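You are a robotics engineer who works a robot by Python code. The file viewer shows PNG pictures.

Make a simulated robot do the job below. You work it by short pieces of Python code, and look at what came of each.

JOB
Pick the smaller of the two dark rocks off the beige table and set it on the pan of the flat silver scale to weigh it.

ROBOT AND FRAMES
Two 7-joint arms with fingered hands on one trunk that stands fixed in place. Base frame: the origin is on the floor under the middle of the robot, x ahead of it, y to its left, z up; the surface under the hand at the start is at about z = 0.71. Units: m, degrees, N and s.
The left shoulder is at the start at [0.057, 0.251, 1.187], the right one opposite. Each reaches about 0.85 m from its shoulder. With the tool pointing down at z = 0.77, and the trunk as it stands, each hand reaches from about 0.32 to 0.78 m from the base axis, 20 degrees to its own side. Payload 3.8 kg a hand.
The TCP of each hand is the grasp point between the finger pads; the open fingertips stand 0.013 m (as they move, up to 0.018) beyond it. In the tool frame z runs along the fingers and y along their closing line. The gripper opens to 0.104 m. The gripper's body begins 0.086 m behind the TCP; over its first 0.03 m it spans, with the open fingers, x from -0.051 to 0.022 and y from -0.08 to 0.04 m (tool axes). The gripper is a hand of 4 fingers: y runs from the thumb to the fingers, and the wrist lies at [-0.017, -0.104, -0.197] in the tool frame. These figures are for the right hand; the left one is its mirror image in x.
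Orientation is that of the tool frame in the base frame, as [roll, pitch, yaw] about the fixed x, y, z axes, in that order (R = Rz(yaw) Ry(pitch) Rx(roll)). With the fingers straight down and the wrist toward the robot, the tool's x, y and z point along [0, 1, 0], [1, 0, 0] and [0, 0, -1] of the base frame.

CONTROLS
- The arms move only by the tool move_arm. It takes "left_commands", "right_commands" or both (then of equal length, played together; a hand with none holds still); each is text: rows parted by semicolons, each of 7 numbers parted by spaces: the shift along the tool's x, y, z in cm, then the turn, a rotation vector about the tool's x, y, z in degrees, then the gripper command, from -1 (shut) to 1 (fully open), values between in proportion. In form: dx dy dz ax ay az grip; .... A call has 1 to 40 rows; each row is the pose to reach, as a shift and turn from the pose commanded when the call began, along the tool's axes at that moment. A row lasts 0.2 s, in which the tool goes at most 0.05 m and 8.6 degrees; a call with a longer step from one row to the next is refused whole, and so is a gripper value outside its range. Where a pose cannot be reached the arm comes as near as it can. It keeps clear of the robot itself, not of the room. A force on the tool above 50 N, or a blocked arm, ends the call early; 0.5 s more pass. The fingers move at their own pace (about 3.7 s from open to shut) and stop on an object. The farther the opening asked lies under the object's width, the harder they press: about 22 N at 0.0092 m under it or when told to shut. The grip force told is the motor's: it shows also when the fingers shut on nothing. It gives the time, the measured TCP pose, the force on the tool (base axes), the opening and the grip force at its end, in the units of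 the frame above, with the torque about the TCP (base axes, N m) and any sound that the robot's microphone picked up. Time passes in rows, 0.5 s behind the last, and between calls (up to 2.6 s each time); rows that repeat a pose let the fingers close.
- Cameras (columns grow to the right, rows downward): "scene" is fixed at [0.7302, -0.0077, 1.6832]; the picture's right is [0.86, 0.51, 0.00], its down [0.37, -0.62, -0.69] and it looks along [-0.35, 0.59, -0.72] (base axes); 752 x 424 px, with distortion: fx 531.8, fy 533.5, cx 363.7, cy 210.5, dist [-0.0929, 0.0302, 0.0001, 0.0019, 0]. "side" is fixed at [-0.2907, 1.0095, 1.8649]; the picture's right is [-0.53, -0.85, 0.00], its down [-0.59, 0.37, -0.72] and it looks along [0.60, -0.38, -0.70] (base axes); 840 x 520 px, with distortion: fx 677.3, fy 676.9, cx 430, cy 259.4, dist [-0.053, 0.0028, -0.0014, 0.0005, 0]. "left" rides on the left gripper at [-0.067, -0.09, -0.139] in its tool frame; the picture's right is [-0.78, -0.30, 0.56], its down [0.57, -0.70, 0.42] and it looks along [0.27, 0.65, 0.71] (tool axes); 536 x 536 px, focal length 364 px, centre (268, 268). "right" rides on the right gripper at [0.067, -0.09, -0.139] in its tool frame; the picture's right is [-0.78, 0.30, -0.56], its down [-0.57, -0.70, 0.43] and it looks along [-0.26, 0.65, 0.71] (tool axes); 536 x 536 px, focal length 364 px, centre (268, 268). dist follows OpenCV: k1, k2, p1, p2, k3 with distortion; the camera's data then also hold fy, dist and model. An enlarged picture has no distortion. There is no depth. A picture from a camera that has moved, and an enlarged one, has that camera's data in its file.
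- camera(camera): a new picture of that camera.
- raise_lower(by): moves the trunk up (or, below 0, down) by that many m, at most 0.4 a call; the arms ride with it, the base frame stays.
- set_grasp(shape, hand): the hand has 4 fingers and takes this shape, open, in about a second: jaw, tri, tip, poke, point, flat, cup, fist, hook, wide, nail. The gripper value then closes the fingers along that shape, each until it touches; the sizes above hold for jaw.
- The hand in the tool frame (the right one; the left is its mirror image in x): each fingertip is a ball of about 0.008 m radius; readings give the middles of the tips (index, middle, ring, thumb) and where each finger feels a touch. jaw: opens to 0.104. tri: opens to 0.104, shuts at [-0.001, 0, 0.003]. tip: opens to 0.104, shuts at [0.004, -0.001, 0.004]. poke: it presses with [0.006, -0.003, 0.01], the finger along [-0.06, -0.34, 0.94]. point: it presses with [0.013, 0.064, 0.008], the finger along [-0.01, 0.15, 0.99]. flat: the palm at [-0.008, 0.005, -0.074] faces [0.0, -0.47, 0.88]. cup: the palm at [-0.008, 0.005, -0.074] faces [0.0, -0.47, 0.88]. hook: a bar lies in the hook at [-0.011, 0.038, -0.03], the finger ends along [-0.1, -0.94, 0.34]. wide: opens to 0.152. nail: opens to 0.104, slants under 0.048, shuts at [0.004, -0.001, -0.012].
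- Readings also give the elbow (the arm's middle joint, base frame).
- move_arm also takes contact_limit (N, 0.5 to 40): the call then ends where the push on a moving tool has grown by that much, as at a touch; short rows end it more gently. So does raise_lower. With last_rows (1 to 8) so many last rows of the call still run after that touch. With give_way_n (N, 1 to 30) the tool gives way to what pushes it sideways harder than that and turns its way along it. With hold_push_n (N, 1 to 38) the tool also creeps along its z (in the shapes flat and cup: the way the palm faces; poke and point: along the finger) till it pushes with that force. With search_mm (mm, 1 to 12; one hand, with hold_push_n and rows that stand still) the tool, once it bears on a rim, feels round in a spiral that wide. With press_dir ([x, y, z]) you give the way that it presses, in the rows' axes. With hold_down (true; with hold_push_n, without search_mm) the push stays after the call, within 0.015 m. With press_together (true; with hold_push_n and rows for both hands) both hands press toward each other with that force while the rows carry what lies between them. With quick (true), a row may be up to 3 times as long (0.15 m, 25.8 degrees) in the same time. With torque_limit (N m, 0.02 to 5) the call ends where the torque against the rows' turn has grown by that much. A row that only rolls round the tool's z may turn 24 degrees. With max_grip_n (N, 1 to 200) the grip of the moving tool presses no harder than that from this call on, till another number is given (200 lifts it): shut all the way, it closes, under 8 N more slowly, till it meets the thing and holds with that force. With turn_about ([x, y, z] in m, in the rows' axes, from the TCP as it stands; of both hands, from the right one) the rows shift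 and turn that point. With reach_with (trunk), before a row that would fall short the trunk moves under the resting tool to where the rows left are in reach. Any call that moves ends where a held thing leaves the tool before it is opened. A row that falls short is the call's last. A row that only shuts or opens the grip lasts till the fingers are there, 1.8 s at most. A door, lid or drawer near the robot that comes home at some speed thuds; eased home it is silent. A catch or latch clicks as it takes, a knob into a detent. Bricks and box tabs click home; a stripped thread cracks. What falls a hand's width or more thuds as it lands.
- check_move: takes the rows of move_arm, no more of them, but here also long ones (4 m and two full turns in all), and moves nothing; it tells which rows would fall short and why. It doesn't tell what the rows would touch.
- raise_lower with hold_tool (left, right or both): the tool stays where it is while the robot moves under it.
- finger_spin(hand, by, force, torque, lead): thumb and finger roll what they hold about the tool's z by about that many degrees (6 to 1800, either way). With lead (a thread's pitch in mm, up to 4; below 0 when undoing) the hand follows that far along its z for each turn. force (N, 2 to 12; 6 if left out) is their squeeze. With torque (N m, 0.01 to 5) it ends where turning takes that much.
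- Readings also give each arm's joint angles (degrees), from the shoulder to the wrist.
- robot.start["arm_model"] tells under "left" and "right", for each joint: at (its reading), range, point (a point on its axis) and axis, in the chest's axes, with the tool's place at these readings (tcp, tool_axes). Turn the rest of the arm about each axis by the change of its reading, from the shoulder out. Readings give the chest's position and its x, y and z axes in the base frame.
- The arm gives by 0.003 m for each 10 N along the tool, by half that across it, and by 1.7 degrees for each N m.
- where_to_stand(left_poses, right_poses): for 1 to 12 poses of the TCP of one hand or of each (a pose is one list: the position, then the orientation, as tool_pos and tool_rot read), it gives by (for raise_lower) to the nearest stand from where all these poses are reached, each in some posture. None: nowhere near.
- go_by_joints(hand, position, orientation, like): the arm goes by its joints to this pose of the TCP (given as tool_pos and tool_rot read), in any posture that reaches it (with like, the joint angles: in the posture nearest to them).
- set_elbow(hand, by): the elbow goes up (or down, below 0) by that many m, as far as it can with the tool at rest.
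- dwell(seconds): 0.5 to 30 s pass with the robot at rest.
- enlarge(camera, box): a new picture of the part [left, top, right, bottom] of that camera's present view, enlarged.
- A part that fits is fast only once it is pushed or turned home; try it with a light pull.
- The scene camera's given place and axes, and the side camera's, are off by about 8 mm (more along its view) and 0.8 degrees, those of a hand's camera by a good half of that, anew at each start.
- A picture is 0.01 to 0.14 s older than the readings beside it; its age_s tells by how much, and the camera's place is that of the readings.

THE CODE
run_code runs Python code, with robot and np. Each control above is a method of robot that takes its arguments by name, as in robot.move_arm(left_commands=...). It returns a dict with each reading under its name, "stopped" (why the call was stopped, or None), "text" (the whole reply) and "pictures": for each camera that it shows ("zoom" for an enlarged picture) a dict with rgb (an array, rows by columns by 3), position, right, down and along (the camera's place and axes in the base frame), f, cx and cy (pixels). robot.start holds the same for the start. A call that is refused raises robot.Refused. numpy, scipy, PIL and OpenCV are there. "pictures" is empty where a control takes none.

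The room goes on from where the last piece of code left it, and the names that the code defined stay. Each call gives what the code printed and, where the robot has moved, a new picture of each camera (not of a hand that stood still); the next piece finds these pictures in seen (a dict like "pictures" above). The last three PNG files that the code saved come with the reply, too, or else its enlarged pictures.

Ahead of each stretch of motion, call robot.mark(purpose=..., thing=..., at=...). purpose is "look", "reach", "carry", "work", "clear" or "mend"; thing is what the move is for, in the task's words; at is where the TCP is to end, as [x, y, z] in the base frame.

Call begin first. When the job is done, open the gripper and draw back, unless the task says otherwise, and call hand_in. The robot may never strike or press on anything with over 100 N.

Request:
begin()

```text
The code runs in /workdir/runs/start0.
clock: 0.0
left_tool_pos: [0.343, 0.4424, 1.0506]
left_tool_rot: [-179.8, 0.1, 90.0]
left_wrist_force: [0.2, 0.0, 0.7]
left_moment: [-0.03, -0.02, 0.02]
left_width: 0.1037
left_finger_force: 0.1
left_shape: jaw
left_fingertips: [[-0.012, 0.0588, 0.0036], [0.0102, 0.0591, 0.0036], [0.035, 0.06, 0.001], [-0.0001, -0.0602, 0.0012]]
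left_joint angles: [-8.4, 58.3, 51.3, 137.8, 73.8, -101.3, 21.2]
left_elbow: [0.0381, 0.5357, 1.0398]
right_tool_pos: [0.4969, 0.0195, 1.0892]
right_tool_rot: [-179.9, 0.1, 89.9]
right_wrist_force: [-0.9, -0.4, -0.2]
right_moment: [0.02, 0.01, -0.01]
right_width: 0.1037
right_finger_force: 0.1
right_shape: jaw
right_fingertips: [[0.0117, 0.0593, 0.0032], [-0.0117, 0.0603, 0.0037], [-0.035, 0.0594, -0.0001], [0.0, -0.0598, 0.0015]]
right_joint angles: [85.2, 6.1, -60.6, 103.8, 43.9, -115.5, 73.8]
right_elbow: [0.3826, -0.2588, 1.1404]
trunk travel left (down, up): [-0.339, 0.417]
chest position: [0.0413, 0.0013, 1.1879]
chest axes: [[0.9948, -0.0004, -0.1023], [0.0002, 1.0, -0.0015], [0.1023, 0.0015, 0.9948]]
at 0 s; pictures: scene, right, left, side
```

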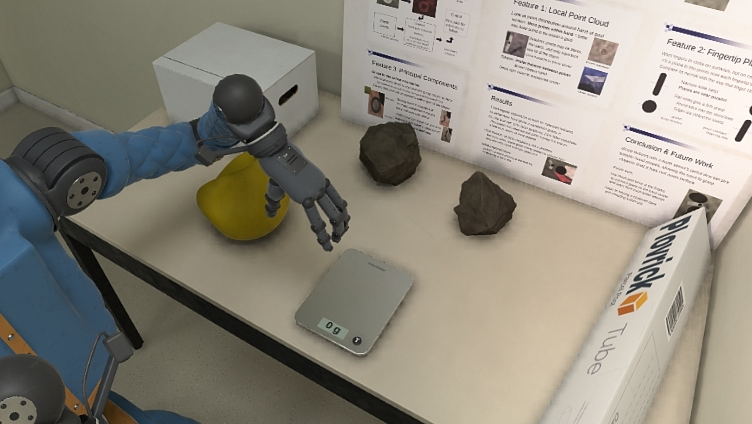

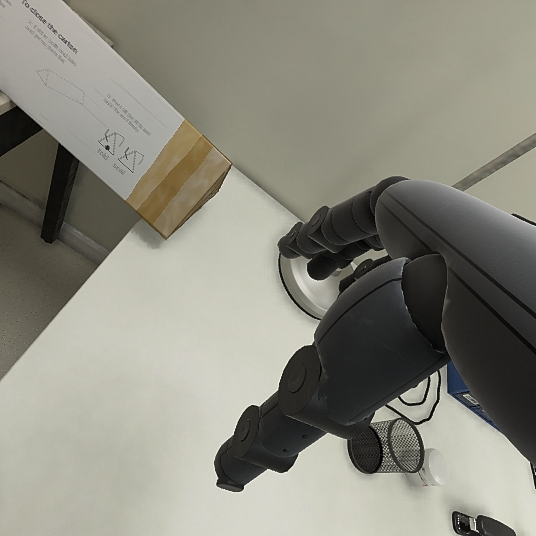

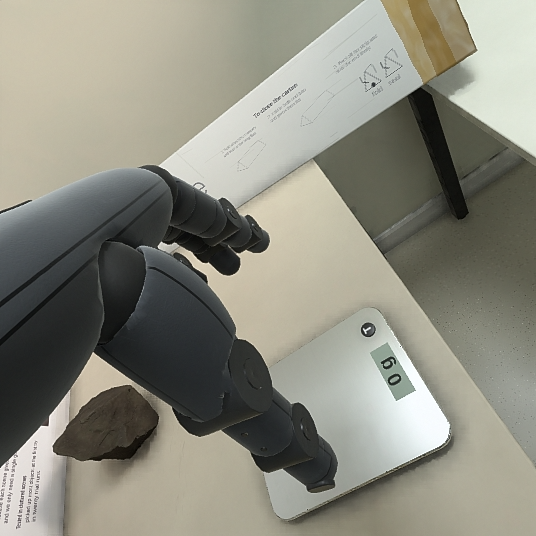

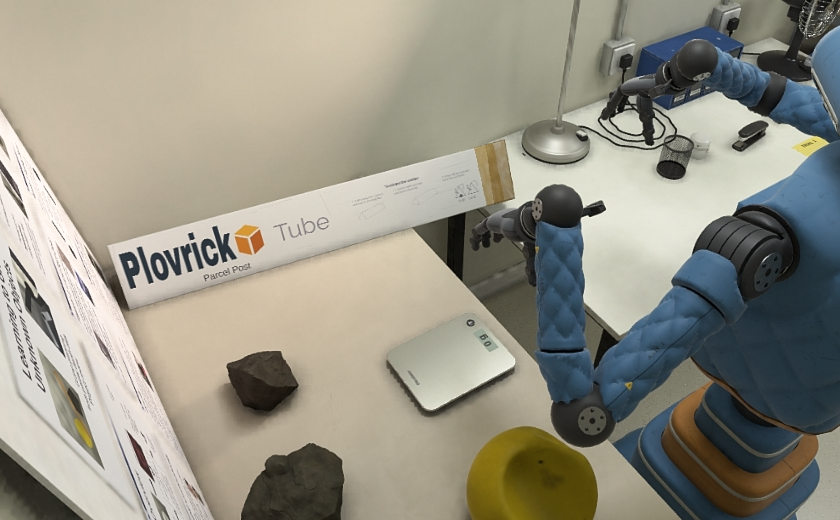

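```python
from PIL import Image
print(robot.start.keys())
for k,p in robot.start['pictures'].items():
    print(k,{a:(b if a!='rgb' else b.shape) for a,b in p.items()})
print(robot.start['arm_model'])
z1=robot.enlarge(camera='scene',box=[340,100,540,260])
z2=robot.enlarge(camera='side',box=[190,330,390,520])
z3=robot.enlarge(camera='left',box=[30,350,190,490])
print(z1['text'])
for z in (z1,z2,z3):
    print({a:(b if a!='rgb' else b.shape) for a,b in z['pictures']['zoom'].items()})
```

```text
dict_keys(['stopped', 'text', 'clock', 'left_tool_pos', 'left_tool_rot', 'left_wrist_force', 'left_moment', 'left_width', 'left_finger_force', 'left_shape', 'left_fingertips', 'left_joint angles', 'left_elbow', 'right_tool_pos', 'right_tool_rot', 'right_wrist_force', 'right_moment', 'right_width', 'right_finger_force', 'right_shape', 'right_fingertips', 'right_joint angles', 'right_elbow', 'trunk travel left (down, up)', 'chest position', 'chest axes', 'pictures', 'arm_model'])
scene {'position': array([ 0.7302, -0.0077,  1.6832]), 'right': array([0.8591, 0.5119, 0.    ]), 'down': array([ 0.3699, -0.6208, -0.6912]), 'along': array([-0.3538,  0.5938, -0.7226]), 'f': 531.8, 'cx': 363.7, 'cy': 210.5, 'fy': 533.5, 'dist': array([-0.0929,  0.0302,  0.0001,  0.0019,  0.    ]), 'model': 'radial', 'age_s': 0.047, 'rgb': (424, 752, 3)}
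right {'position': array([0.4085, 0.0885, 1.229 ]), 'right': array([ 0.2961, -0.7759,  0.557 ]), 'down': array([-0.702 , -0.5722, -0.424 ]), 'along': array([ 0.6477, -0.2655, -0.7142]), 'f': 364.2, 'cx': 268.0, 'cy': 268.0, 'age_s': 0.042, 'rgb': (536, 536, 3)}
left {'position': array([0.2545, 0.3756, 1.1891]), 'right': array([-0.2968, -0.7765, -0.5559]), 'down': array([-0.7016,  0.5723, -0.4247]), 'along': array([ 0.6478,  0.2639, -0.7146]), 'f': 364.2, 'cx': 268.0, 'cy': 268.0, 'age_s': 0.051, 'rgb': (536, 536, 3)}
side {'position': array([-0.2907,  1.0095,  1.8649]), 'right': array([-0.5343, -0.8453,  0.    ]), 'down': array([-0.5909,  0.3735, -0.7151]), 'along': array([ 0.6045, -0.3821, -0.699 ]), 'f': 677.3, 'cx': 430.0, 'cy': 259.4, 'fy': 676.9, 'dist': array([-0.053 ,  0.0028, -0.0014,  0.0005,  0.    ]), 'model': 'radial', 'age_s': 0.018, 'rgb': (520, 840, 3)}
{'left': {'at': [-8.43, 58.29, 51.34, 137.84, 73.77, -101.32, 21.2], 'range': [[-66.0, 170.0], [-23.0, 147.0], [-147.0, 147.0], [2.0, 144.0], [-164.0, 164.0], [-115.0, 115.0], [-172.0, 172.0]], 'point': [[0.0165, 0.1799, 0.0009], [0.0165, 0.2489, 0.001], [0.0092, 0.3312, -0.0492], [0.0132, 0.5355, -0.1495], [0.0783, 0.5275, -0.0744], [0.1866, 0.4554, 0.0806], [0.2241, 0.4555, 0.0404]], 'axis': [[0.0002, -1.0, -0.0015], [0.9896, 0.0004, -0.1438], [0.0757, -0.8515, 0.5189], [0.6964, -0.3273, -0.6387], [-0.5352, 0.3562, -0.766], [-0.2646, -0.9318, -0.2484], [-0.6816, -0.0015, 0.7317]], 'slides': [False, False, False, False, False, False, False], 'tcp': [0.311, 0.439, -0.104], 'tool_axes': [[0.0, 1.0, 0.0021], [0.9946, -0.0002, 0.104], [0.104, 0.0021, -0.9946]]}, 'right': {'at': [85.16, 6.06, -60.62, 103.83, 43.85, -115.49, 73.81], 'range': [[-66.0, 170.0], [-23.0, 147.0], [-147.0, 147.0], [2.0, 144.0], [-164.0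, 164.0], [-115.0, 115.0], [-172.0, 172.0]], 'point': [[0.0166, -0.1834, 0.0003], [0.0166, -0.2524, 0.0002], [0.1125, -0.2626, -0.0076], [0.34, -0.2607, -0.0117], [0.359, -0.1752, 0.0359], [0.3369, 0.0001, 0.1346], [0.3744, 0.0001, 0.0944]], 'axis': [[0.0002, -1.0, -0.0015], [-0.0816, 0.0015, -0.9967], [0.9911, -0.1053, -0.0813], [0.0196, -0.4891, 0.872], [-0.1092, 0.8659, 0.4881], [0.7026, -0.2801, 0.6541], [0.6817, 0.0014, -0.7317]], 'slides': [False, False, False, False, False, False, False], 'tcp': [0.4613, 0.0172, -0.0499], 'tool_axes': [[0.0, 1.0, 0.0019], [0.9946, -0.0002, 0.1041], [0.1041, 0.0019, -0.9946]]}}
2.61 times; it has an f, cx and cy of its own
{'position': array([ 0.7302, -0.0077,  1.6832]), 'right': array([0.8591, 0.5119, 0.    ]), 'down': array([ 0.3699, -0.6208, -0.6912]), 'along': array([-0.3538,  0.5938, -0.7226]), 'f': 1385.8, 'cx': 174.6, 'cy': 290.7, 'age_s': 0.047, 'rgb': (421, 752, 3)}
{'position': array([-0.2907,  1.0095,  1.8649]), 'right': array([-0.5343, -0.8453,  0.    ]), 'down': array([-0.5909,  0.3735, -0.7151]), 'along': array([ 0.6045, -0.3821, -0.699 ]), 'f': 1807.4, 'cx': 798.9, 'cy': -188.9, 'age_s': 0.018, 'rgb': (519, 840, 3)}
{'position': array([0.2545, 0.3756, 1.1891]), 'right': array([-0.2968, -0.7765, -0.5559]), 'down': array([-0.7016,  0.5723, -0.4247]), 'along': array([ 0.6478,  0.2639, -0.7146]), 'f': 1219.9, 'cx': 797.3, 'cy': -241.2, 'age_s': 0.051, 'rgb': (536, 536, 3)}
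at 0 s; pictures: 002_zoom.png, 003_zoom.png, 004_zoom.png
```

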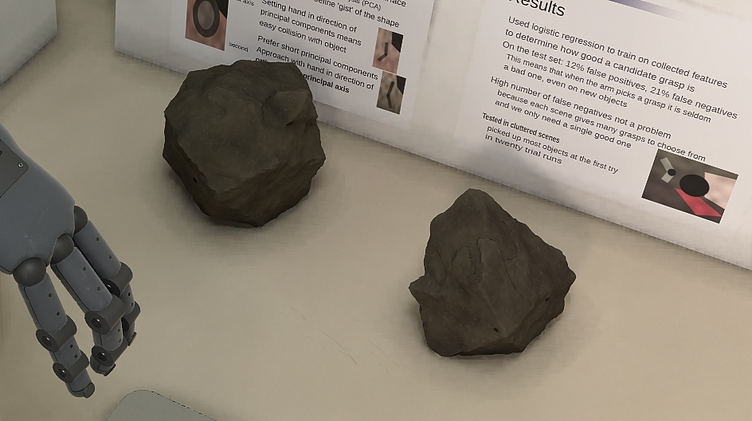

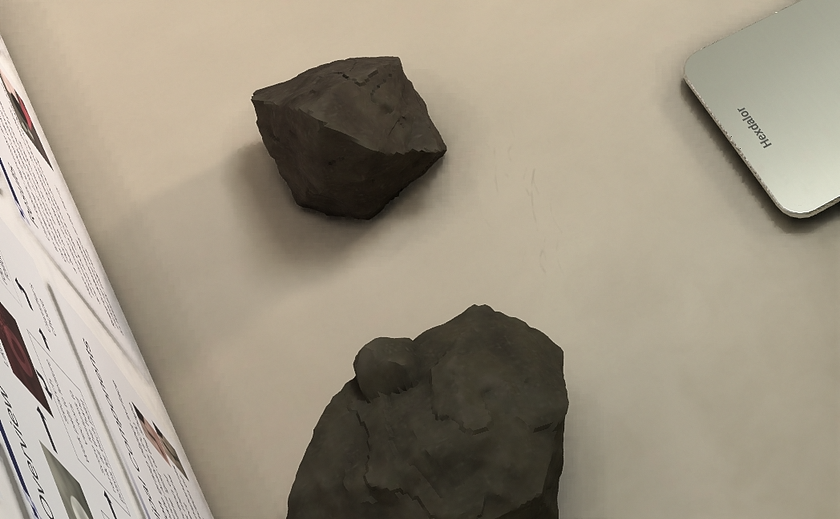

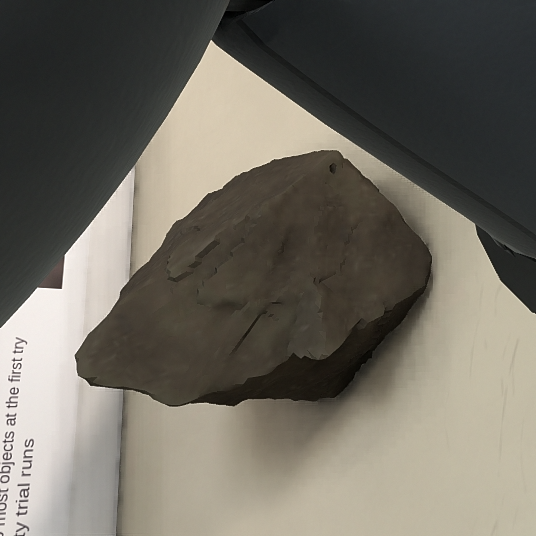

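```python
import cv2
from scipy.spatial.transform import Rotation as Rot
S=robot.start['pictures']
def ray(p,u,v):
    fx=p['f'];fy=p.get('fy',fx)
    if 'dist' in p:
        K=np.array([[fx,0,p['cx']],[0,fy,p['cy']],[0,0,1]])
        x,y=cv2.undistortPoints(np.array([[[u,v]]],float),K,np.array(p['dist']))[0,0]
    else: x,y=(u-p['cx'])/fx,(v-p['cy'])/fy
    d=np.array(p['right'])*x+np.array(p['down'])*y+np.array(p['along'])
    return np.array(p['position']),d/np.linalg.norm(d)
def onz(p,u,v,z):
    o,d=ray(p,u,v); return o+d*(z-o[2])/d[2]
def tri(obs):
    A=np.zeros((3,3));b=np.zeros(3);rs=[ray(*o) for o in obs]
    for o,d in rs:
        M=np.eye(3)-np.outer(d,d);A+=M;b+=M@o
    X=np.linalg.solve(A,b)
    return X,[np.linalg.norm(np.cross(X-o,d)) for o,d in rs]
def proj(p,X):
    X=np.atleast_2d(X)-np.array(p['position'])
    x=X@p['right']/(X@p['along']);y=X@p['down']/(X@p['along'])
    if 'dist' in p:
        k1,k2,p1,p2,k3=p['dist'];r=x*x+y*y;s=1+k1*r+k2*r*r
        x,y=x*s+2*p1*x*y+p2*(r+2*x*x),y*s+p1*(r+2*y*y)+2*p2*x*y
    return np.c_[x*p['f']+p['cx'],y*p.get('fy',p['f'])+p['cy']]
np.set_printoptions(precision=4,suppress=True)
A=robot.enlarge(camera='scene',box=[423,168,549,239])['pictures']['zoom']
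B=robot.enlarge(camera='side',box=[192,338,332,424])['pictures']['zoom']
C=robot.enlarge(camera='left',box=[45,362,169,486])['pictures']['zoom']
for n,p in zip('ABC',(A,B,C)):
    im=(255*(p['rgb']/255.)**0.55).astype(np.uint8)
    Image.fromarray(im).resize((im.shape[1]*2,im.shape[0]*2),Image.LANCZOS).save(f'r{n}.png')
```

```text
at 0 s; pictures: rA.png, rB.png, rC.png
```

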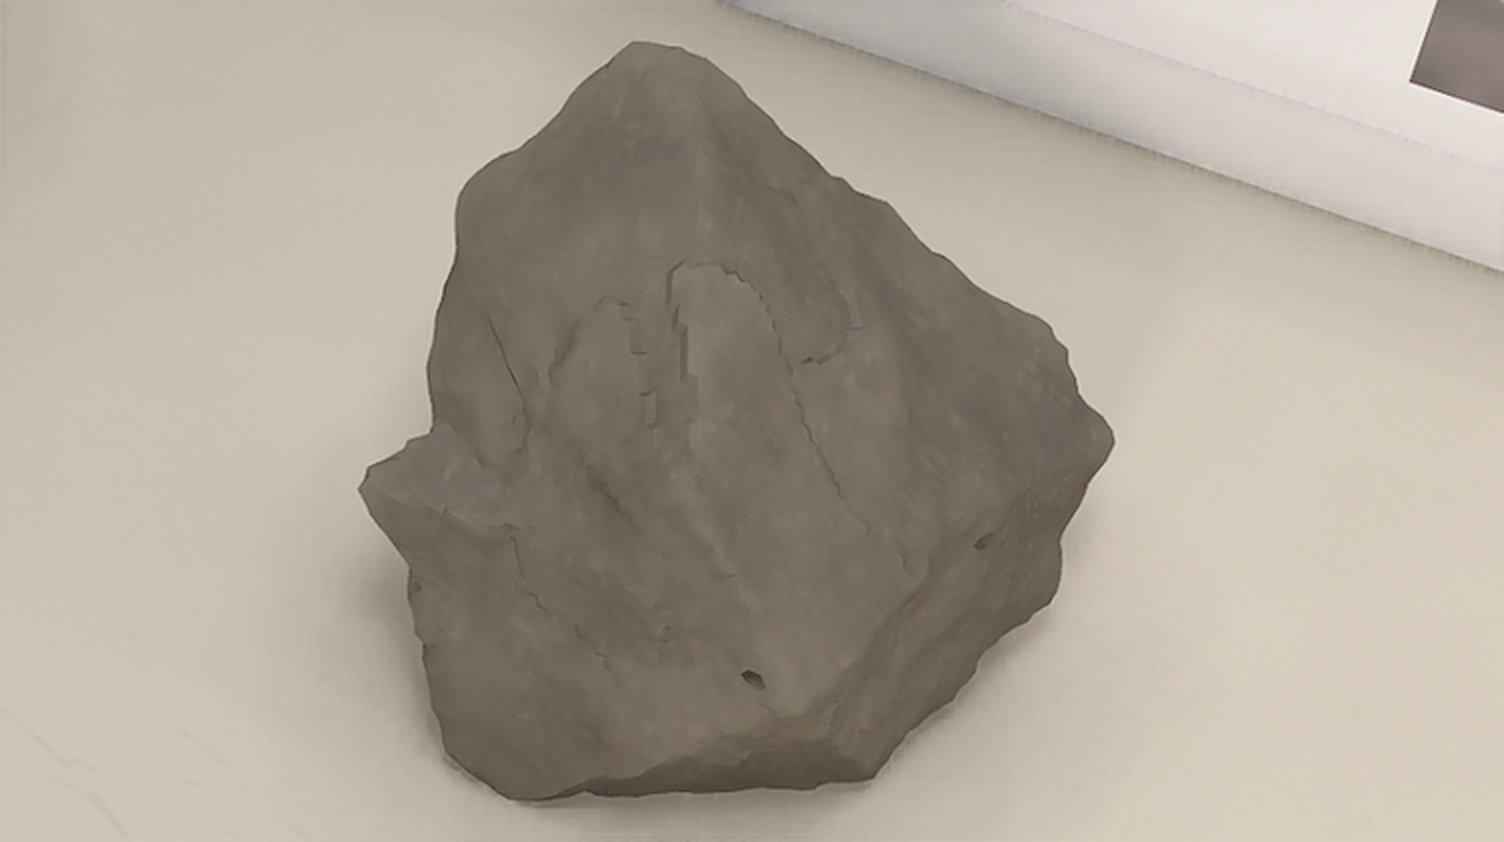

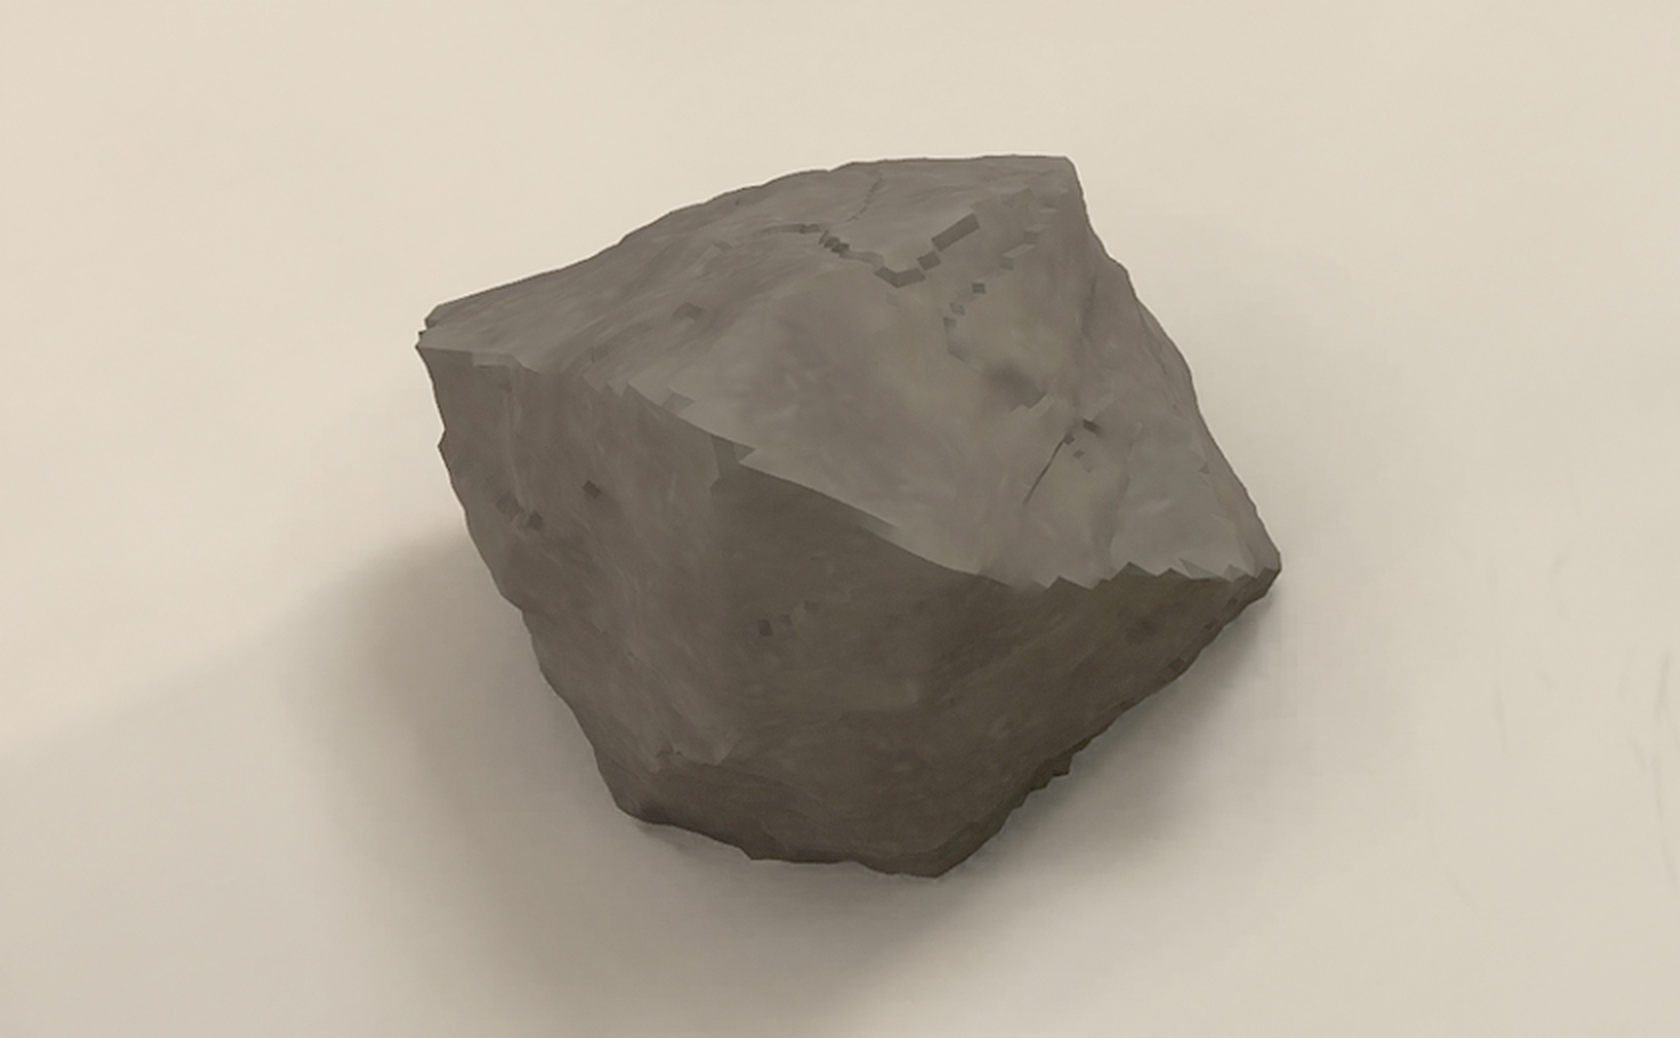

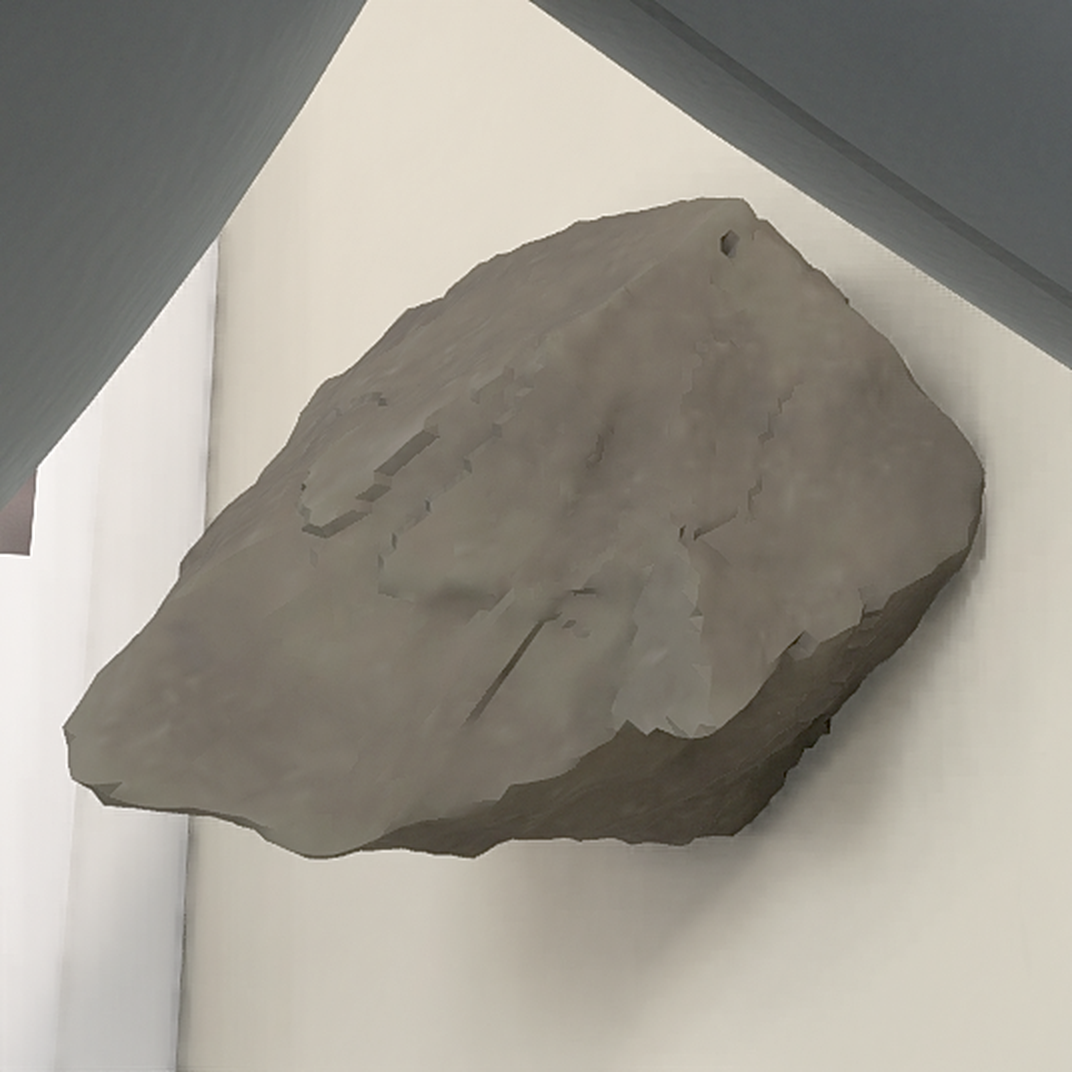

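```python
pts={'crackend':[(A,490,320),(B,1027,502),(C,468,722)],
'step':[(A,682,263),(B,897,285),(C,320,535)],
'step2':[(A,685,377),(B,975,220),(C,433,433)],
'hole':[(A,753,680),(C,729,242)],
'tip':[(A,634,43),(B,418,346),(C,72,775)],
'spur':[(A,361,489),(B,1279,568),(C,712,733)],
'shoulder':[(A,462,190),(B,742,465),(C,320,857)],
'notch':[(A,514,535),(C,690,535)],
'baseL':[(B,937,876),(C,737,833)],
'baseF':[(A,510,798),(C,983,475)],
'ridgeF':[(A,795,720),(B,1070,158),(C,742,200)],
}
for k,o in pts.items():
    X,e=tri([(p,u/2,v/2) for p,u,v in o]);print(k,X,np.round(e,4))
D=robot.enlarge(camera='scene',box=[260,240,460,360])['pictures']['zoom']
E=robot.enlarge(camera='side',box=[360,305,550,425])['pictures']['zoom']
F=robot.enlarge(camera='left',box=[230,295,470,535])['pictures']['zoom']
```

```text
crackend [0.4866 0.8542 0.833 ] [0.0026 0.0033 0.005 ]
step [0.5182 0.8595 0.8582] [0.0008 0.0043 0.0046]
step2 [0.5291 0.8419 0.8494] [0.0023 0.0033 0.0048]
hole [0.5604 0.8106 0.8126] [0.0022 0.0022]
tip [0.5042 0.9158 0.8727] [0.0209 0.0237 0.0043]
spur [0.4743 0.8232 0.8076] [0.0024 0.0048 0.0055]
shoulder [0.4808 0.8826 0.8478] [0.0162 0.0195 0.0037]
notch [0.5081 0.8179 0.8177] [0.0025 0.0025]
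baseL [0.4855 0.8851 0.7548] [0.0037 0.0037]
baseF [0.5211 0.8063 0.7604] [0.0026 0.0026]
ridgeF [0.5701 0.8158 0.8025] [0.0032 0.003  0.005 ]
at 0 s; pictures: 008_zoom.png, 009_zoom.png, 010_zoom.png
```

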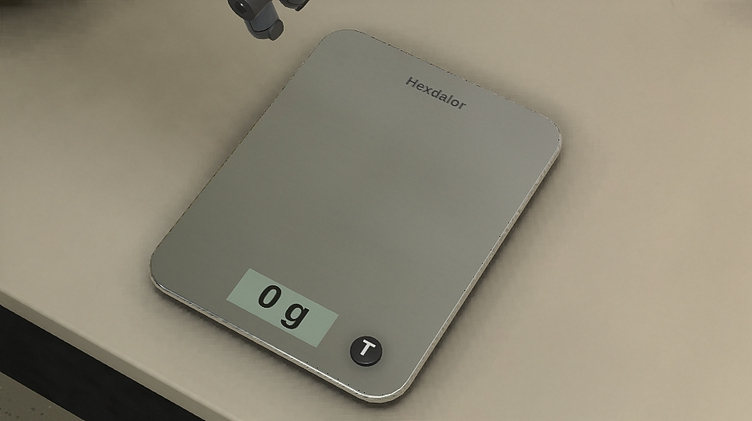

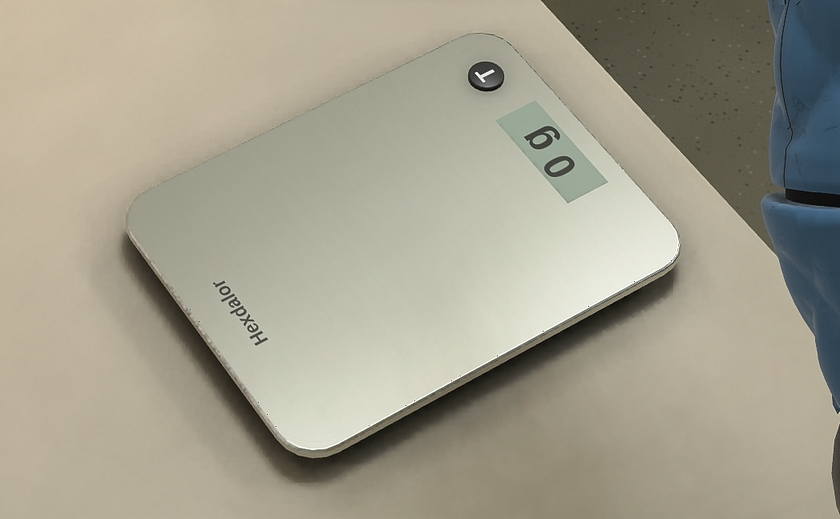

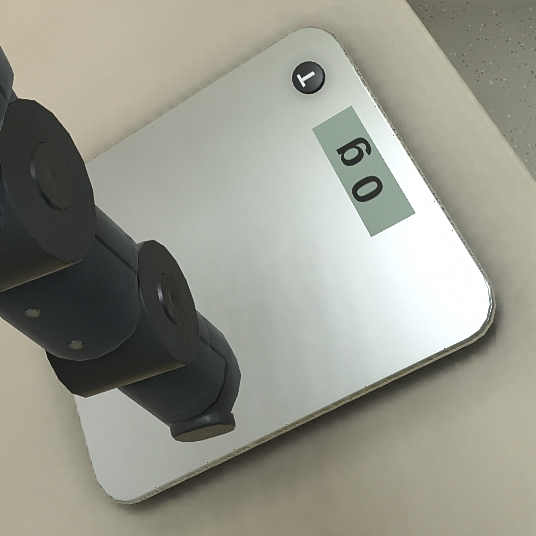

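```python
sp={'T':[(D,367,349),(E,486,74),(F,308,77)],
'd1':[(D,249,268),(E,568,203),(F,372,237)],
'd2':[(D,338,314),(E,496,121),(F,312,129)],
'd3':[(D,316,347),(E,536,101),(F,352,106)],
'd4':[(D,226,300),(E,608,181),(F,415,212)],
'H':[(D,409,80),(E,262,342)],
'r':[(D,465,106),(E,216,284)]}
for k,o in sp.items():
    X,e=tri(o);print(k,X,np.round(e,4))
G=robot.enlarge(camera='scene',box=[235,160,395,260])['pictures']['zoom']
H=robot.enlarge(camera='side',box=[440,190,600,300])['pictures']['zoom']
I=robot.enlarge(camera='side',box=[570,55,730,160])['pictures']['zoom']
def Rm(r): return Rot.from_euler('xyz',r,degrees=True).as_matrix()
def tips(r,h): return np.array(r[h+'_tool_pos'])+np.array(r[h+'_fingertips'])@Rm(r[h+'_tool_rot']).T
for n,p,h in (('G',G,'left'),('H',H,'left'),('I',I,'right')):
    im=p['rgb'].copy()
    for u,v in proj(p,tips(robot.start,h)):
        print(n,u,v);cv2.circle(im,(int(u),int(v)),3,(255,0,0),-1)
    Image.fromarray(im).save(n+'.png')
```

```text
T [0.4511 0.4398 0.7707] [0.002  0.0016 0.0031]
d1 [0.3651 0.4517 0.7685] [0.003  0.0007 0.0032]
d2 [0.4252 0.4518 0.7689] [0.0026 0.0017 0.0037]
d3 [0.4254 0.4278 0.7682] [0.0023 0.0015 0.0033]
d4 [0.3657 0.4277 0.7682] [0.0032 0.0007 0.0034]
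H [0.374  0.6153 0.7681] [0.0008 0.0008]
r [0.4136 0.6161 0.7669] [0.0006 0.0006]
G 427.6222656200888 335.85349983695033
G 460.4816389975444 298.16374501781604
G 497.0840430751852 253.42142914693827
G 193.44899540415128 194.75965307810736
H 309.4936088385043 220.9025130563989
H 261.56046260008117 241.72362767554904
H 206.66028858206596 259.3853190013937
H 481.6465830314783 418.0418199075706
I 202.73277603019562 294.4410243444263
I 240.67669704743253 278.8648709042244
I 282.8879375968403 257.01835486101845
I 422.5555187325265 414.26079926026614
at 0 s; pictures: G.png, H.png, I.png
```

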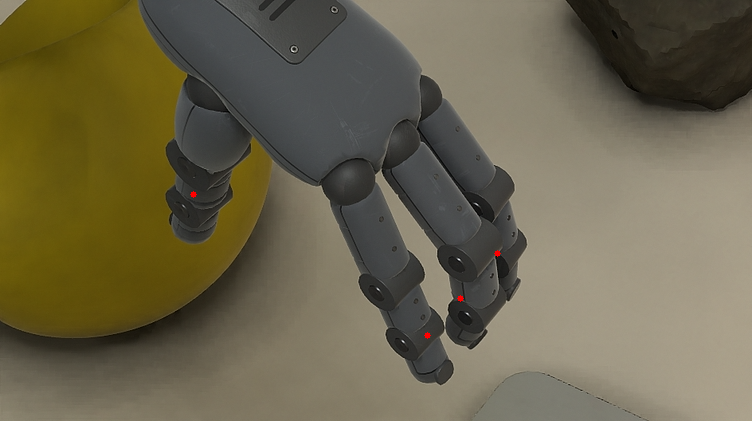

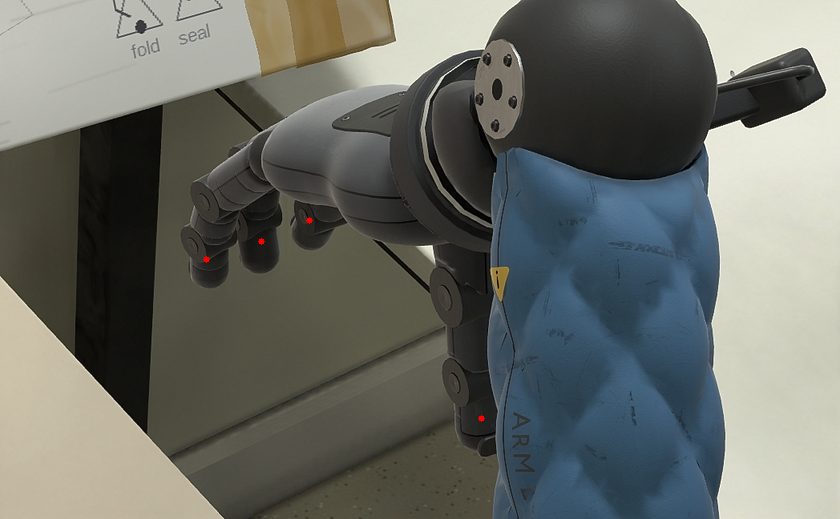

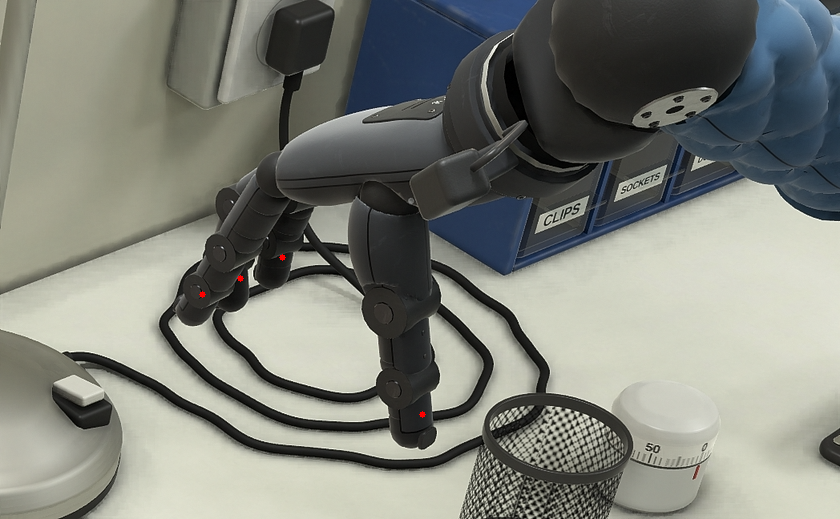

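```python
from scipy.optimize import least_squares
for p in (A,D,G,z1['pictures']['zoom'],S['scene']): p['cam']='scene'
for p in (B,E,H,I,z2['pictures']['zoom'],S['side']): p['cam']='side'
for p in (C,F,z3['pictures']['zoom'],S['left']): p['cam']='left'
tl=tips(robot.start,'left');tr=tips(robot.start,'right')
ctrl=[(G,427,365,tl[0]),(G,463,329,tl[1]),(G,191,224,tl[3]),
(H,308,233,tl[0]),(H,260,254,tl[1]),(H,208,271,tl[2]),(H,476,432,tl[3]),
(I,194,308,tr[0]),(I,231,293,tr[1]),(I,272,271,tr[2]),(I,411,428,tr[3])]
ties={k:[(p,u/2,v/2) for p,u,v in pts[k]] for k in ('crackend','step','step2','hole','spur')}
ties.update(sp)
ci={'scene':0,'side':1,'left':2}
def corr(p,x=None):
    if x is None: x=XC
    c=x[6*ci[p['cam']]:][:6]
    M=np.c_[p['right'],p['down'],p['along']]
    q=dict(p);q['position']=np.array(p['position'])+M@c[:3]
    M=M@Rot.from_rotvec(c[3:]).as_matrix()
    q['right'],q['down'],q['along']=M.T
    return q
sig=np.r_[[.005,.005,.008],[.009]*3,[.005,.005,.008],[.009]*3,[.003,.003,.004],[.005]*3]
def bundle():
    keys=list(ties)
    def res(x):
        r=[x[:18]/sig]
        for p,u,v,X in ctrl:
            q=corr(p,x);d=np.linalg.norm(X-q['position'])
            r.append((proj(q,X)[0]-[u,v])*d/p['f']/0.001)
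        for i,k in enumerate(keys):
            X=x[18+3*i:21+3*i]
            for p,u,v in ties[k]:
                q=corr(p,x);d=np.linalg.norm(X-q['position'])
                r.append((proj(q,X)[0]-[u,v])*d/p['f']/0.0005)
        return np.concatenate(r)
    x0=np.r_[np.zeros(18),np.concatenate([tri(ties[k])[0] for k in keys])]
    s=least_squares(res,x0)
    print(s.cost,s.x[:18].reshape(3,6))
    for i,k in enumerate(keys):print(k,s.x[18+3*i:21+3*i])
    return s.x[:18]
XC=bundle()
for k,o in pts.items():
    X,e=tri([(corr(p),u/2,v/2) for p,u,v in o]);print(k,X,np.round(e,4))
```

```text
35.00463416638778 [[ 0.0001 -0.0019  0.0101  0.01   -0.0008  0.0058]
 [-0.0033 -0.0027 -0.0076  0.0019  0.0028  0.003 ]
 [-0.0014  0.0042 -0.0042 -0.0028 -0.0046 -0.0019]]
crackend [0.4806 0.8557 0.8431]
step [0.5121 0.861  0.8679]
step2 [0.5228 0.8434 0.8593]
hole [0.5528 0.8167 0.8178]
spur [0.468  0.8249 0.8186]
T [0.4436 0.4442 0.7849]
d1 [0.359  0.456  0.7831]
d2 [0.4182 0.456  0.7832]
d3 [0.4183 0.4324 0.7827]
d4 [0.3595 0.4324 0.783 ]
H [0.3692 0.6191 0.7835]
r [0.4084 0.6197 0.7825]
crackend [0.4805 0.8558 0.8433] [0.0007 0.0007 0.0003]
step [0.5121 0.861  0.868 ] [0.001  0.0005 0.0005]
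step2 [0.5227 0.8435 0.8595] [0.0008 0.001  0.0003]
hole [0.5528 0.8168 0.8177] [0.0001 0.0001]
tip [0.4983 0.9173 0.8824] [0.0194 0.0267 0.0087]
spur [0.4682 0.8248 0.8184] [0.0015 0.0016 0.0011]
shoulder [0.4749 0.8841 0.8579] [0.0144 0.0224 0.0089]
notch [0.5008 0.8248 0.8224] [0.0001 0.0001]
baseL [0.4795 0.8856 0.7647] [0.0005 0.0005]
baseF [0.5133 0.8124 0.7663] [0. 0.]
ridgeF [0.5629 0.8172 0.8134] [0.0016 0.0013 0.0007]
at 0 s; pictures: none, as the robot has not moved
```

```python
p2={'tip':[(A,634,43),(B,742,465),(C,72,775)],
'shoulder':[(A,462,190),(B,1000,580),(C,320,857)],
'right':[(A,1113,440),(B,418,346)],
'right2':[(A,1050,325),(B,418,346)],
'right3':[(A,885,203),(B,418,346)],
}
for k,o in p2.items():
    X,e=tri([(corr(p),u/2,v/2) for p,u,v in o]);print(k,X,np.round(e,4))
def mask(p,seed,thr=105,poly=None):
    g=p['rgb'].astype(float).mean(2)
    m=(g<thr).astype(np.uint8)
    if poly is not None:
        mm=np.zeros_like(m);cv2.fillPoly(mm,[np.array(poly,np.int32)],1);m&=mm
    m=cv2.morphologyEx(m,cv2.MORPH_OPEN,np.ones((3,3)))
    n,l=cv2.connectedComponents(m)
    return l==l[seed[1],seed[0]]
def pm(p,poly,s=0.5):
    m=np.zeros(p['rgb'].shape[:2],np.uint8);cv2.fillPoly(m,[np.round(np.array(poly)*s).astype(np.int32)],1);return m>0
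mA=pm(A,[(634,41),(682,47),(708,60),(770,120),(832,175),(887,202),(933,251),(980,287),(1048,324),(1066,350),(1080,395),(1105,418),(1114,440),(1085,492),(1061,540),(1056,595),(1030,620),(985,652),(955,700),(905,740),(873,779),(810,789),(700,791),(600,795),(512,799),(450,757),(432,710),(422,645),(407,570),(380,530),(359,489),(368,467),(410,440),(433,428),(428,375),(440,305),(456,250),(456,205),(470,178),(520,145),(560,110),(580,80)])
mB=pm(B,[(417,346),(432,306),(520,283),(600,255),(670,212),(780,176),(855,162),(1010,154),(1068,157),(1080,185),(1092,235),(1126,270),(1140,305),(1185,360),(1205,425),(1250,500),(1279,552),(1279,575),(1225,630),(1175,675),(1120,715),(1070,765),(1020,805),(985,845),(938,877),(860,864),(752,858),(700,835),(640,820),(617,803),(590,742),(542,672),(522,612),(500,593),(470,535),(440,450),(438,405)])
mC=pm(C,[(64,728),(100,672),(150,625),(180,575),(205,530),(255,482),(295,430),(325,380),(360,360),(408,310),(440,297),(480,263),(580,222),(690,199),(742,198),(790,245),(846,295),(900,355),(960,425),(984,470),(980,530),(960,570),(900,645),(860,680),(830,725),(790,772),(760,815),(735,835),(680,845),(520,840),(475,857),(370,850),(320,858),(280,845),(220,820),(105,805),(72,778)])
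def hull(views,lo,hi,st=0.002):
    g=np.stack(np.meshgrid(*[np.arange(a,b,st) for a,b in zip(lo,hi)],indexing='ij'),-1).reshape(-1,3)
    for p,m in views:
        uv=np.round(proj(corr(p),g)).astype(int)
        ins=(uv[:,0]>=0)&(uv[:,0]<m.shape[1])&(uv[:,1]>=0)&(uv[:,1]<m.shape[0])
        ok=np.zeros(len(g),bool);ok[ins]=m[uv[ins,1],uv[ins,0]]
        g=g[ok]
    return g
V=hull([(A,mA),(B,mB),(C,mC)],[.42,.76,.765],[.64,.99,.92])
print(V.min(0),V.max(0),V.mean(0),len(V)*8e-3,'cm3')
def slices(V,zs,name,extra=None,c=(.53,.87)):
    im=np.full((900,900,3),255,np.uint8)
    f=lambda P:np.round(np.c_[(P[:,0]-c[0])*4000+450,450-(P[:,1]-c[1])*4000]).astype(np.int32)
    for i in range(-10,11,2):
        cv2.line(im,(450+i*40,0),(450+i*40,900),(225,225,225));cv2.line(im,(0,450+i*40),(900,450+i*40),(225,225,225))
        cv2.putText(im,'%.2f'%(c[0]+i*.01),(430+i*40,890),0,.45,(0,0,0));cv2.putText(im,'%.2f'%(c[1]-i*.01),(0,455+i*40),0,.45,(0,0,0))
    cols=[(0,0,0),(0,0,255),(0,160,200),(0,170,0),(200,170,0),(255,100,0),(255,0,0),(200,0,200),(120,120,120)]
    for j,z in enumerate(zs):
        P=V[abs(V[:,2]-z)<0.0011]
        if len(P)<3: continue
        m=np.zeros((900,900),np.uint8)
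        for u,v in f(P): cv2.rectangle(m,(u-4,v-4),(u+4,v+4),1,-1)
        cs,_=cv2.findContours(m,cv2.RETR_EXTERNAL,cv2.CHAIN_APPROX_SIMPLE)
        cv2.drawContours(im,cs,-1,cols[j],2);cv2.putText(im,'%.3f'%z,(820,20+20*j),0,.6,cols[j],2)
    for k,X in (extra or {}).items():
        u,v=f(np.atleast_2d(X))[0];cv2.circle(im,(int(u),int(v)),4,(0,0,0),-1);cv2.putText(im,'%s %.3f'%(k,X[2]),(int(u)+5,int(v)),0,.45,(0,0,0))
    Image.fromarray(im).save(name)
allp=dict(pts);allp.update(p2)
ex={}
for k,o in allp.items():
    X,e=tri([(corr(p),u/2,v/2) for p,u,v in o])
    if max(e)<.003: ex[k]=X
slices(V,[.767,.781,.795,.811,.825,.841,.855,.871],'sl.png',ex)
Z1=z1['pictures']['zoom'];Z2=z2['pictures']['zoom']
Xo,e=tri([(corr(Z1),245,142),(corr(Z2),425,460)]);print('other',Xo,e)
for p,w in ((Z1,162),(Z2,275)):print(w/p['f']*((Xo-p['position'])@p['along']))
for p,w in ((Z1,168),(Z2,195)):print(w/p['f']*((V.mean(0)-p['position'])@p['along']))
```

```text
tip [0.4848 0.8965 0.8839] [0.0015 0.0038 0.0025]
shoulder [0.4634 0.8692 0.858 ] [0.0025 0.004  0.0017]
right [0.5887 0.9221 0.8086] [0.001 0.001]
right2 [0.571  0.9239 0.8299] [0.0011 0.0011]
right3 [0.5413 0.9217 0.8553] [0.0093 0.0093]
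[0.466 0.814 0.765] [0.59  0.93  0.907] [0.5228 0.8732 0.8164] 1048.624 cm3
other [0.2577 0.9273 0.8224] [np.float64(0.005301243368506143), np.float64(0.005301243368506034)]
0.15715634123347497
0.16609920777273748
0.14824481090051603
0.13774864157695754
at 0 s; pictures: sl.png
```

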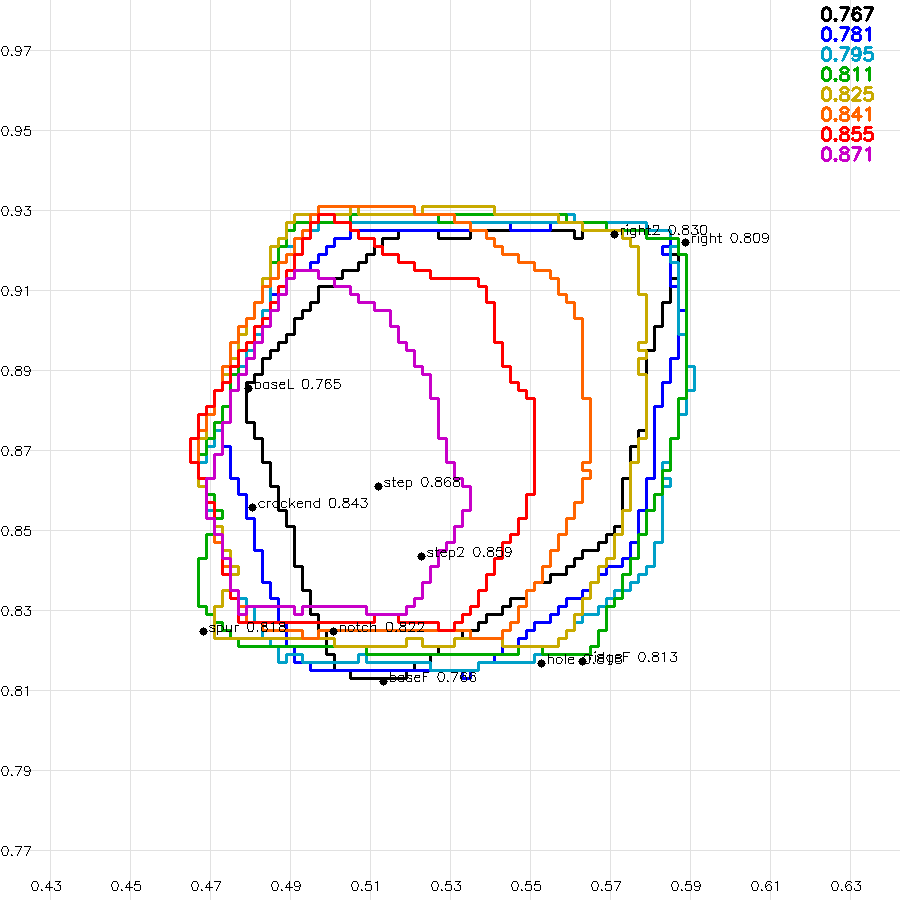

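```python
for n,p,uv in (('B',B,[(617,803),(640,820),(752,858),(938,877),(1070,765)]),('A',A,[(512,799),(873,779),(1056,595),(985,652)])):
    for u,v in uv: print(n,u,v,onz(corr(p),u/2,v/2,.765),onz(corr(p),u/2,v/2,.78))
print('poster',onz(corr(Z1),752,270,.765),onz(corr(Z1),330,128,.765),onz(corr(Z2),0,35,.765),onz(corr(Z2),215,519,.765),onz(corr(C),110,120,.765),onz(corr(C),89,530,.765))
print('scale',[onz(corr(D),u,v,.783) for u,v in ((338,22),(573,123),(393,410),(137,273))])
def ori(az,tx=0,ty=0):
    # az: heading of tool y; tx: fingers lean toward tool y ; ty: lean toward tool x
    a=np.radians(az);y=np.array([np.cos(a),np.sin(a),0]);z=np.array([0,0,-1.]);x=np.cross(y,z)
    return np.c_[x,y,z]@Rot.from_euler('x',-tx,degrees=True).as_matrix()@Rot.from_euler('y',ty,degrees=True).as_matrix()
def eul(R): return Rot.from_matrix(R).as_euler('xyz',degrees=True)
for az,tx,ty in [(90,0,0),(90,10,0),(90,20,0),(90,0,-20),(90,0,-40),(90,10,-20),(90,10,-40),(90,20,-30),(0,0,0),(0,0,20),(0,0,40),(0,0,60),(0,10,40),(55,0,0),(55,15,0)]:
    R=ori(az,tx,ty)
    r=robot.where_to_stand(left_poses=[[.522,.87,.81]+list(eul(R))])
    print(az,tx,ty,R[:,2],np.array([.522,.87,.81])+R@[.017,-.104,-.197],r['text'])
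```

```text
B 617 803 [0.5208 0.9241 0.765 ] [0.5098 0.9253 0.78  ]
B 640 820 [0.5157 0.9221 0.765 ] [0.5048 0.9234 0.78  ]
B 752 858 [0.4992 0.9095 0.765 ] [0.4885 0.9109 0.78  ]
B 938 877 [0.4797 0.8856 0.765 ] [0.4692 0.8874 0.78  ]
B 1070 765 [0.488  0.8591 0.765 ] [0.4774 0.8612 0.78  ]
A 512 799 [0.5135 0.8134 0.765 ] [0.517 0.8   0.78 ]
A 873 779 [0.5721 0.8538 0.765 ] [0.5747 0.8398 0.78  ]
A 1056 595 [0.5861 0.9193 0.765 ] [0.5884 0.9042 0.78  ]
A 985 652 [0.5792 0.8972 0.765 ] [0.5816 0.8824 0.78  ]
poster [0.7198 1.0584 0.765 ] [0.2887 1.0484 0.765 ] [0.7906 1.062  0.765 ] [0.3276 1.0528 0.765 ] [0.6895 1.0579 0.765 ] [0.5036 1.0544 0.765 ]
scale [array([0.3062, 0.6372, 0.783 ]), array([0.4711, 0.6409, 0.783 ]), array([0.4741, 0.4211, 0.783 ]), array([0.3059, 0.4211, 0.783 ])]
90 0 0 [ 0.  0. -1.] [0.505 0.766 1.007] by: None
90 10 0 [ 0.      0.1736 -0.9848] [0.505  0.7334 0.9859] by: None
90 20 0 [ 0.      0.342  -0.9397] [0.505  0.7049 0.9595] by: -0.3
90 0 -20 [ 0.342  -0.     -0.9397] [0.4386 0.766  0.9893] by: -0.3
90 0 -40 [ 0.6428 -0.     -0.766 ] [0.3823 0.766  0.95  ] by: -0.3
90 10 -20 [ 0.342   0.1632 -0.9254] [0.4386 0.7364 0.9685] by: -0.3
90 10 -40 [ 0.6428  0.133  -0.7544] [0.3823 0.7433 0.9298] by: -0.3
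90 20 -30 [ 0.5     0.2962 -0.8138] [0.4088 0.7168 0.9268] by: -0.3
0 0 0 [ 0.  0. -1.] [0.418 0.887 1.007] by: None
0 0 20 [ 0.      0.342  -0.9397] [0.418  0.8186 1.0009] by: None
0 0 40 [ 0.      0.6428 -0.766 ] [0.418  0.7564 0.9718] by: -0.3
0 0 60 [ 0.     0.866 -0.5  ] [0.418  0.7079 0.9232] by: -0.3
0 10 40 [ 0.133   0.6428 -0.7544] [0.3915 0.7564 0.9513] by: -0.3
55 0 0 [ 0.  0. -1.] [0.4484 0.7946 1.007 ] by: None
55 15 0 [ 0.1485  0.212  -0.9659] [0.4212 0.7557 0.9734] by: -0.3
at 0 s; pictures: scene, side
```

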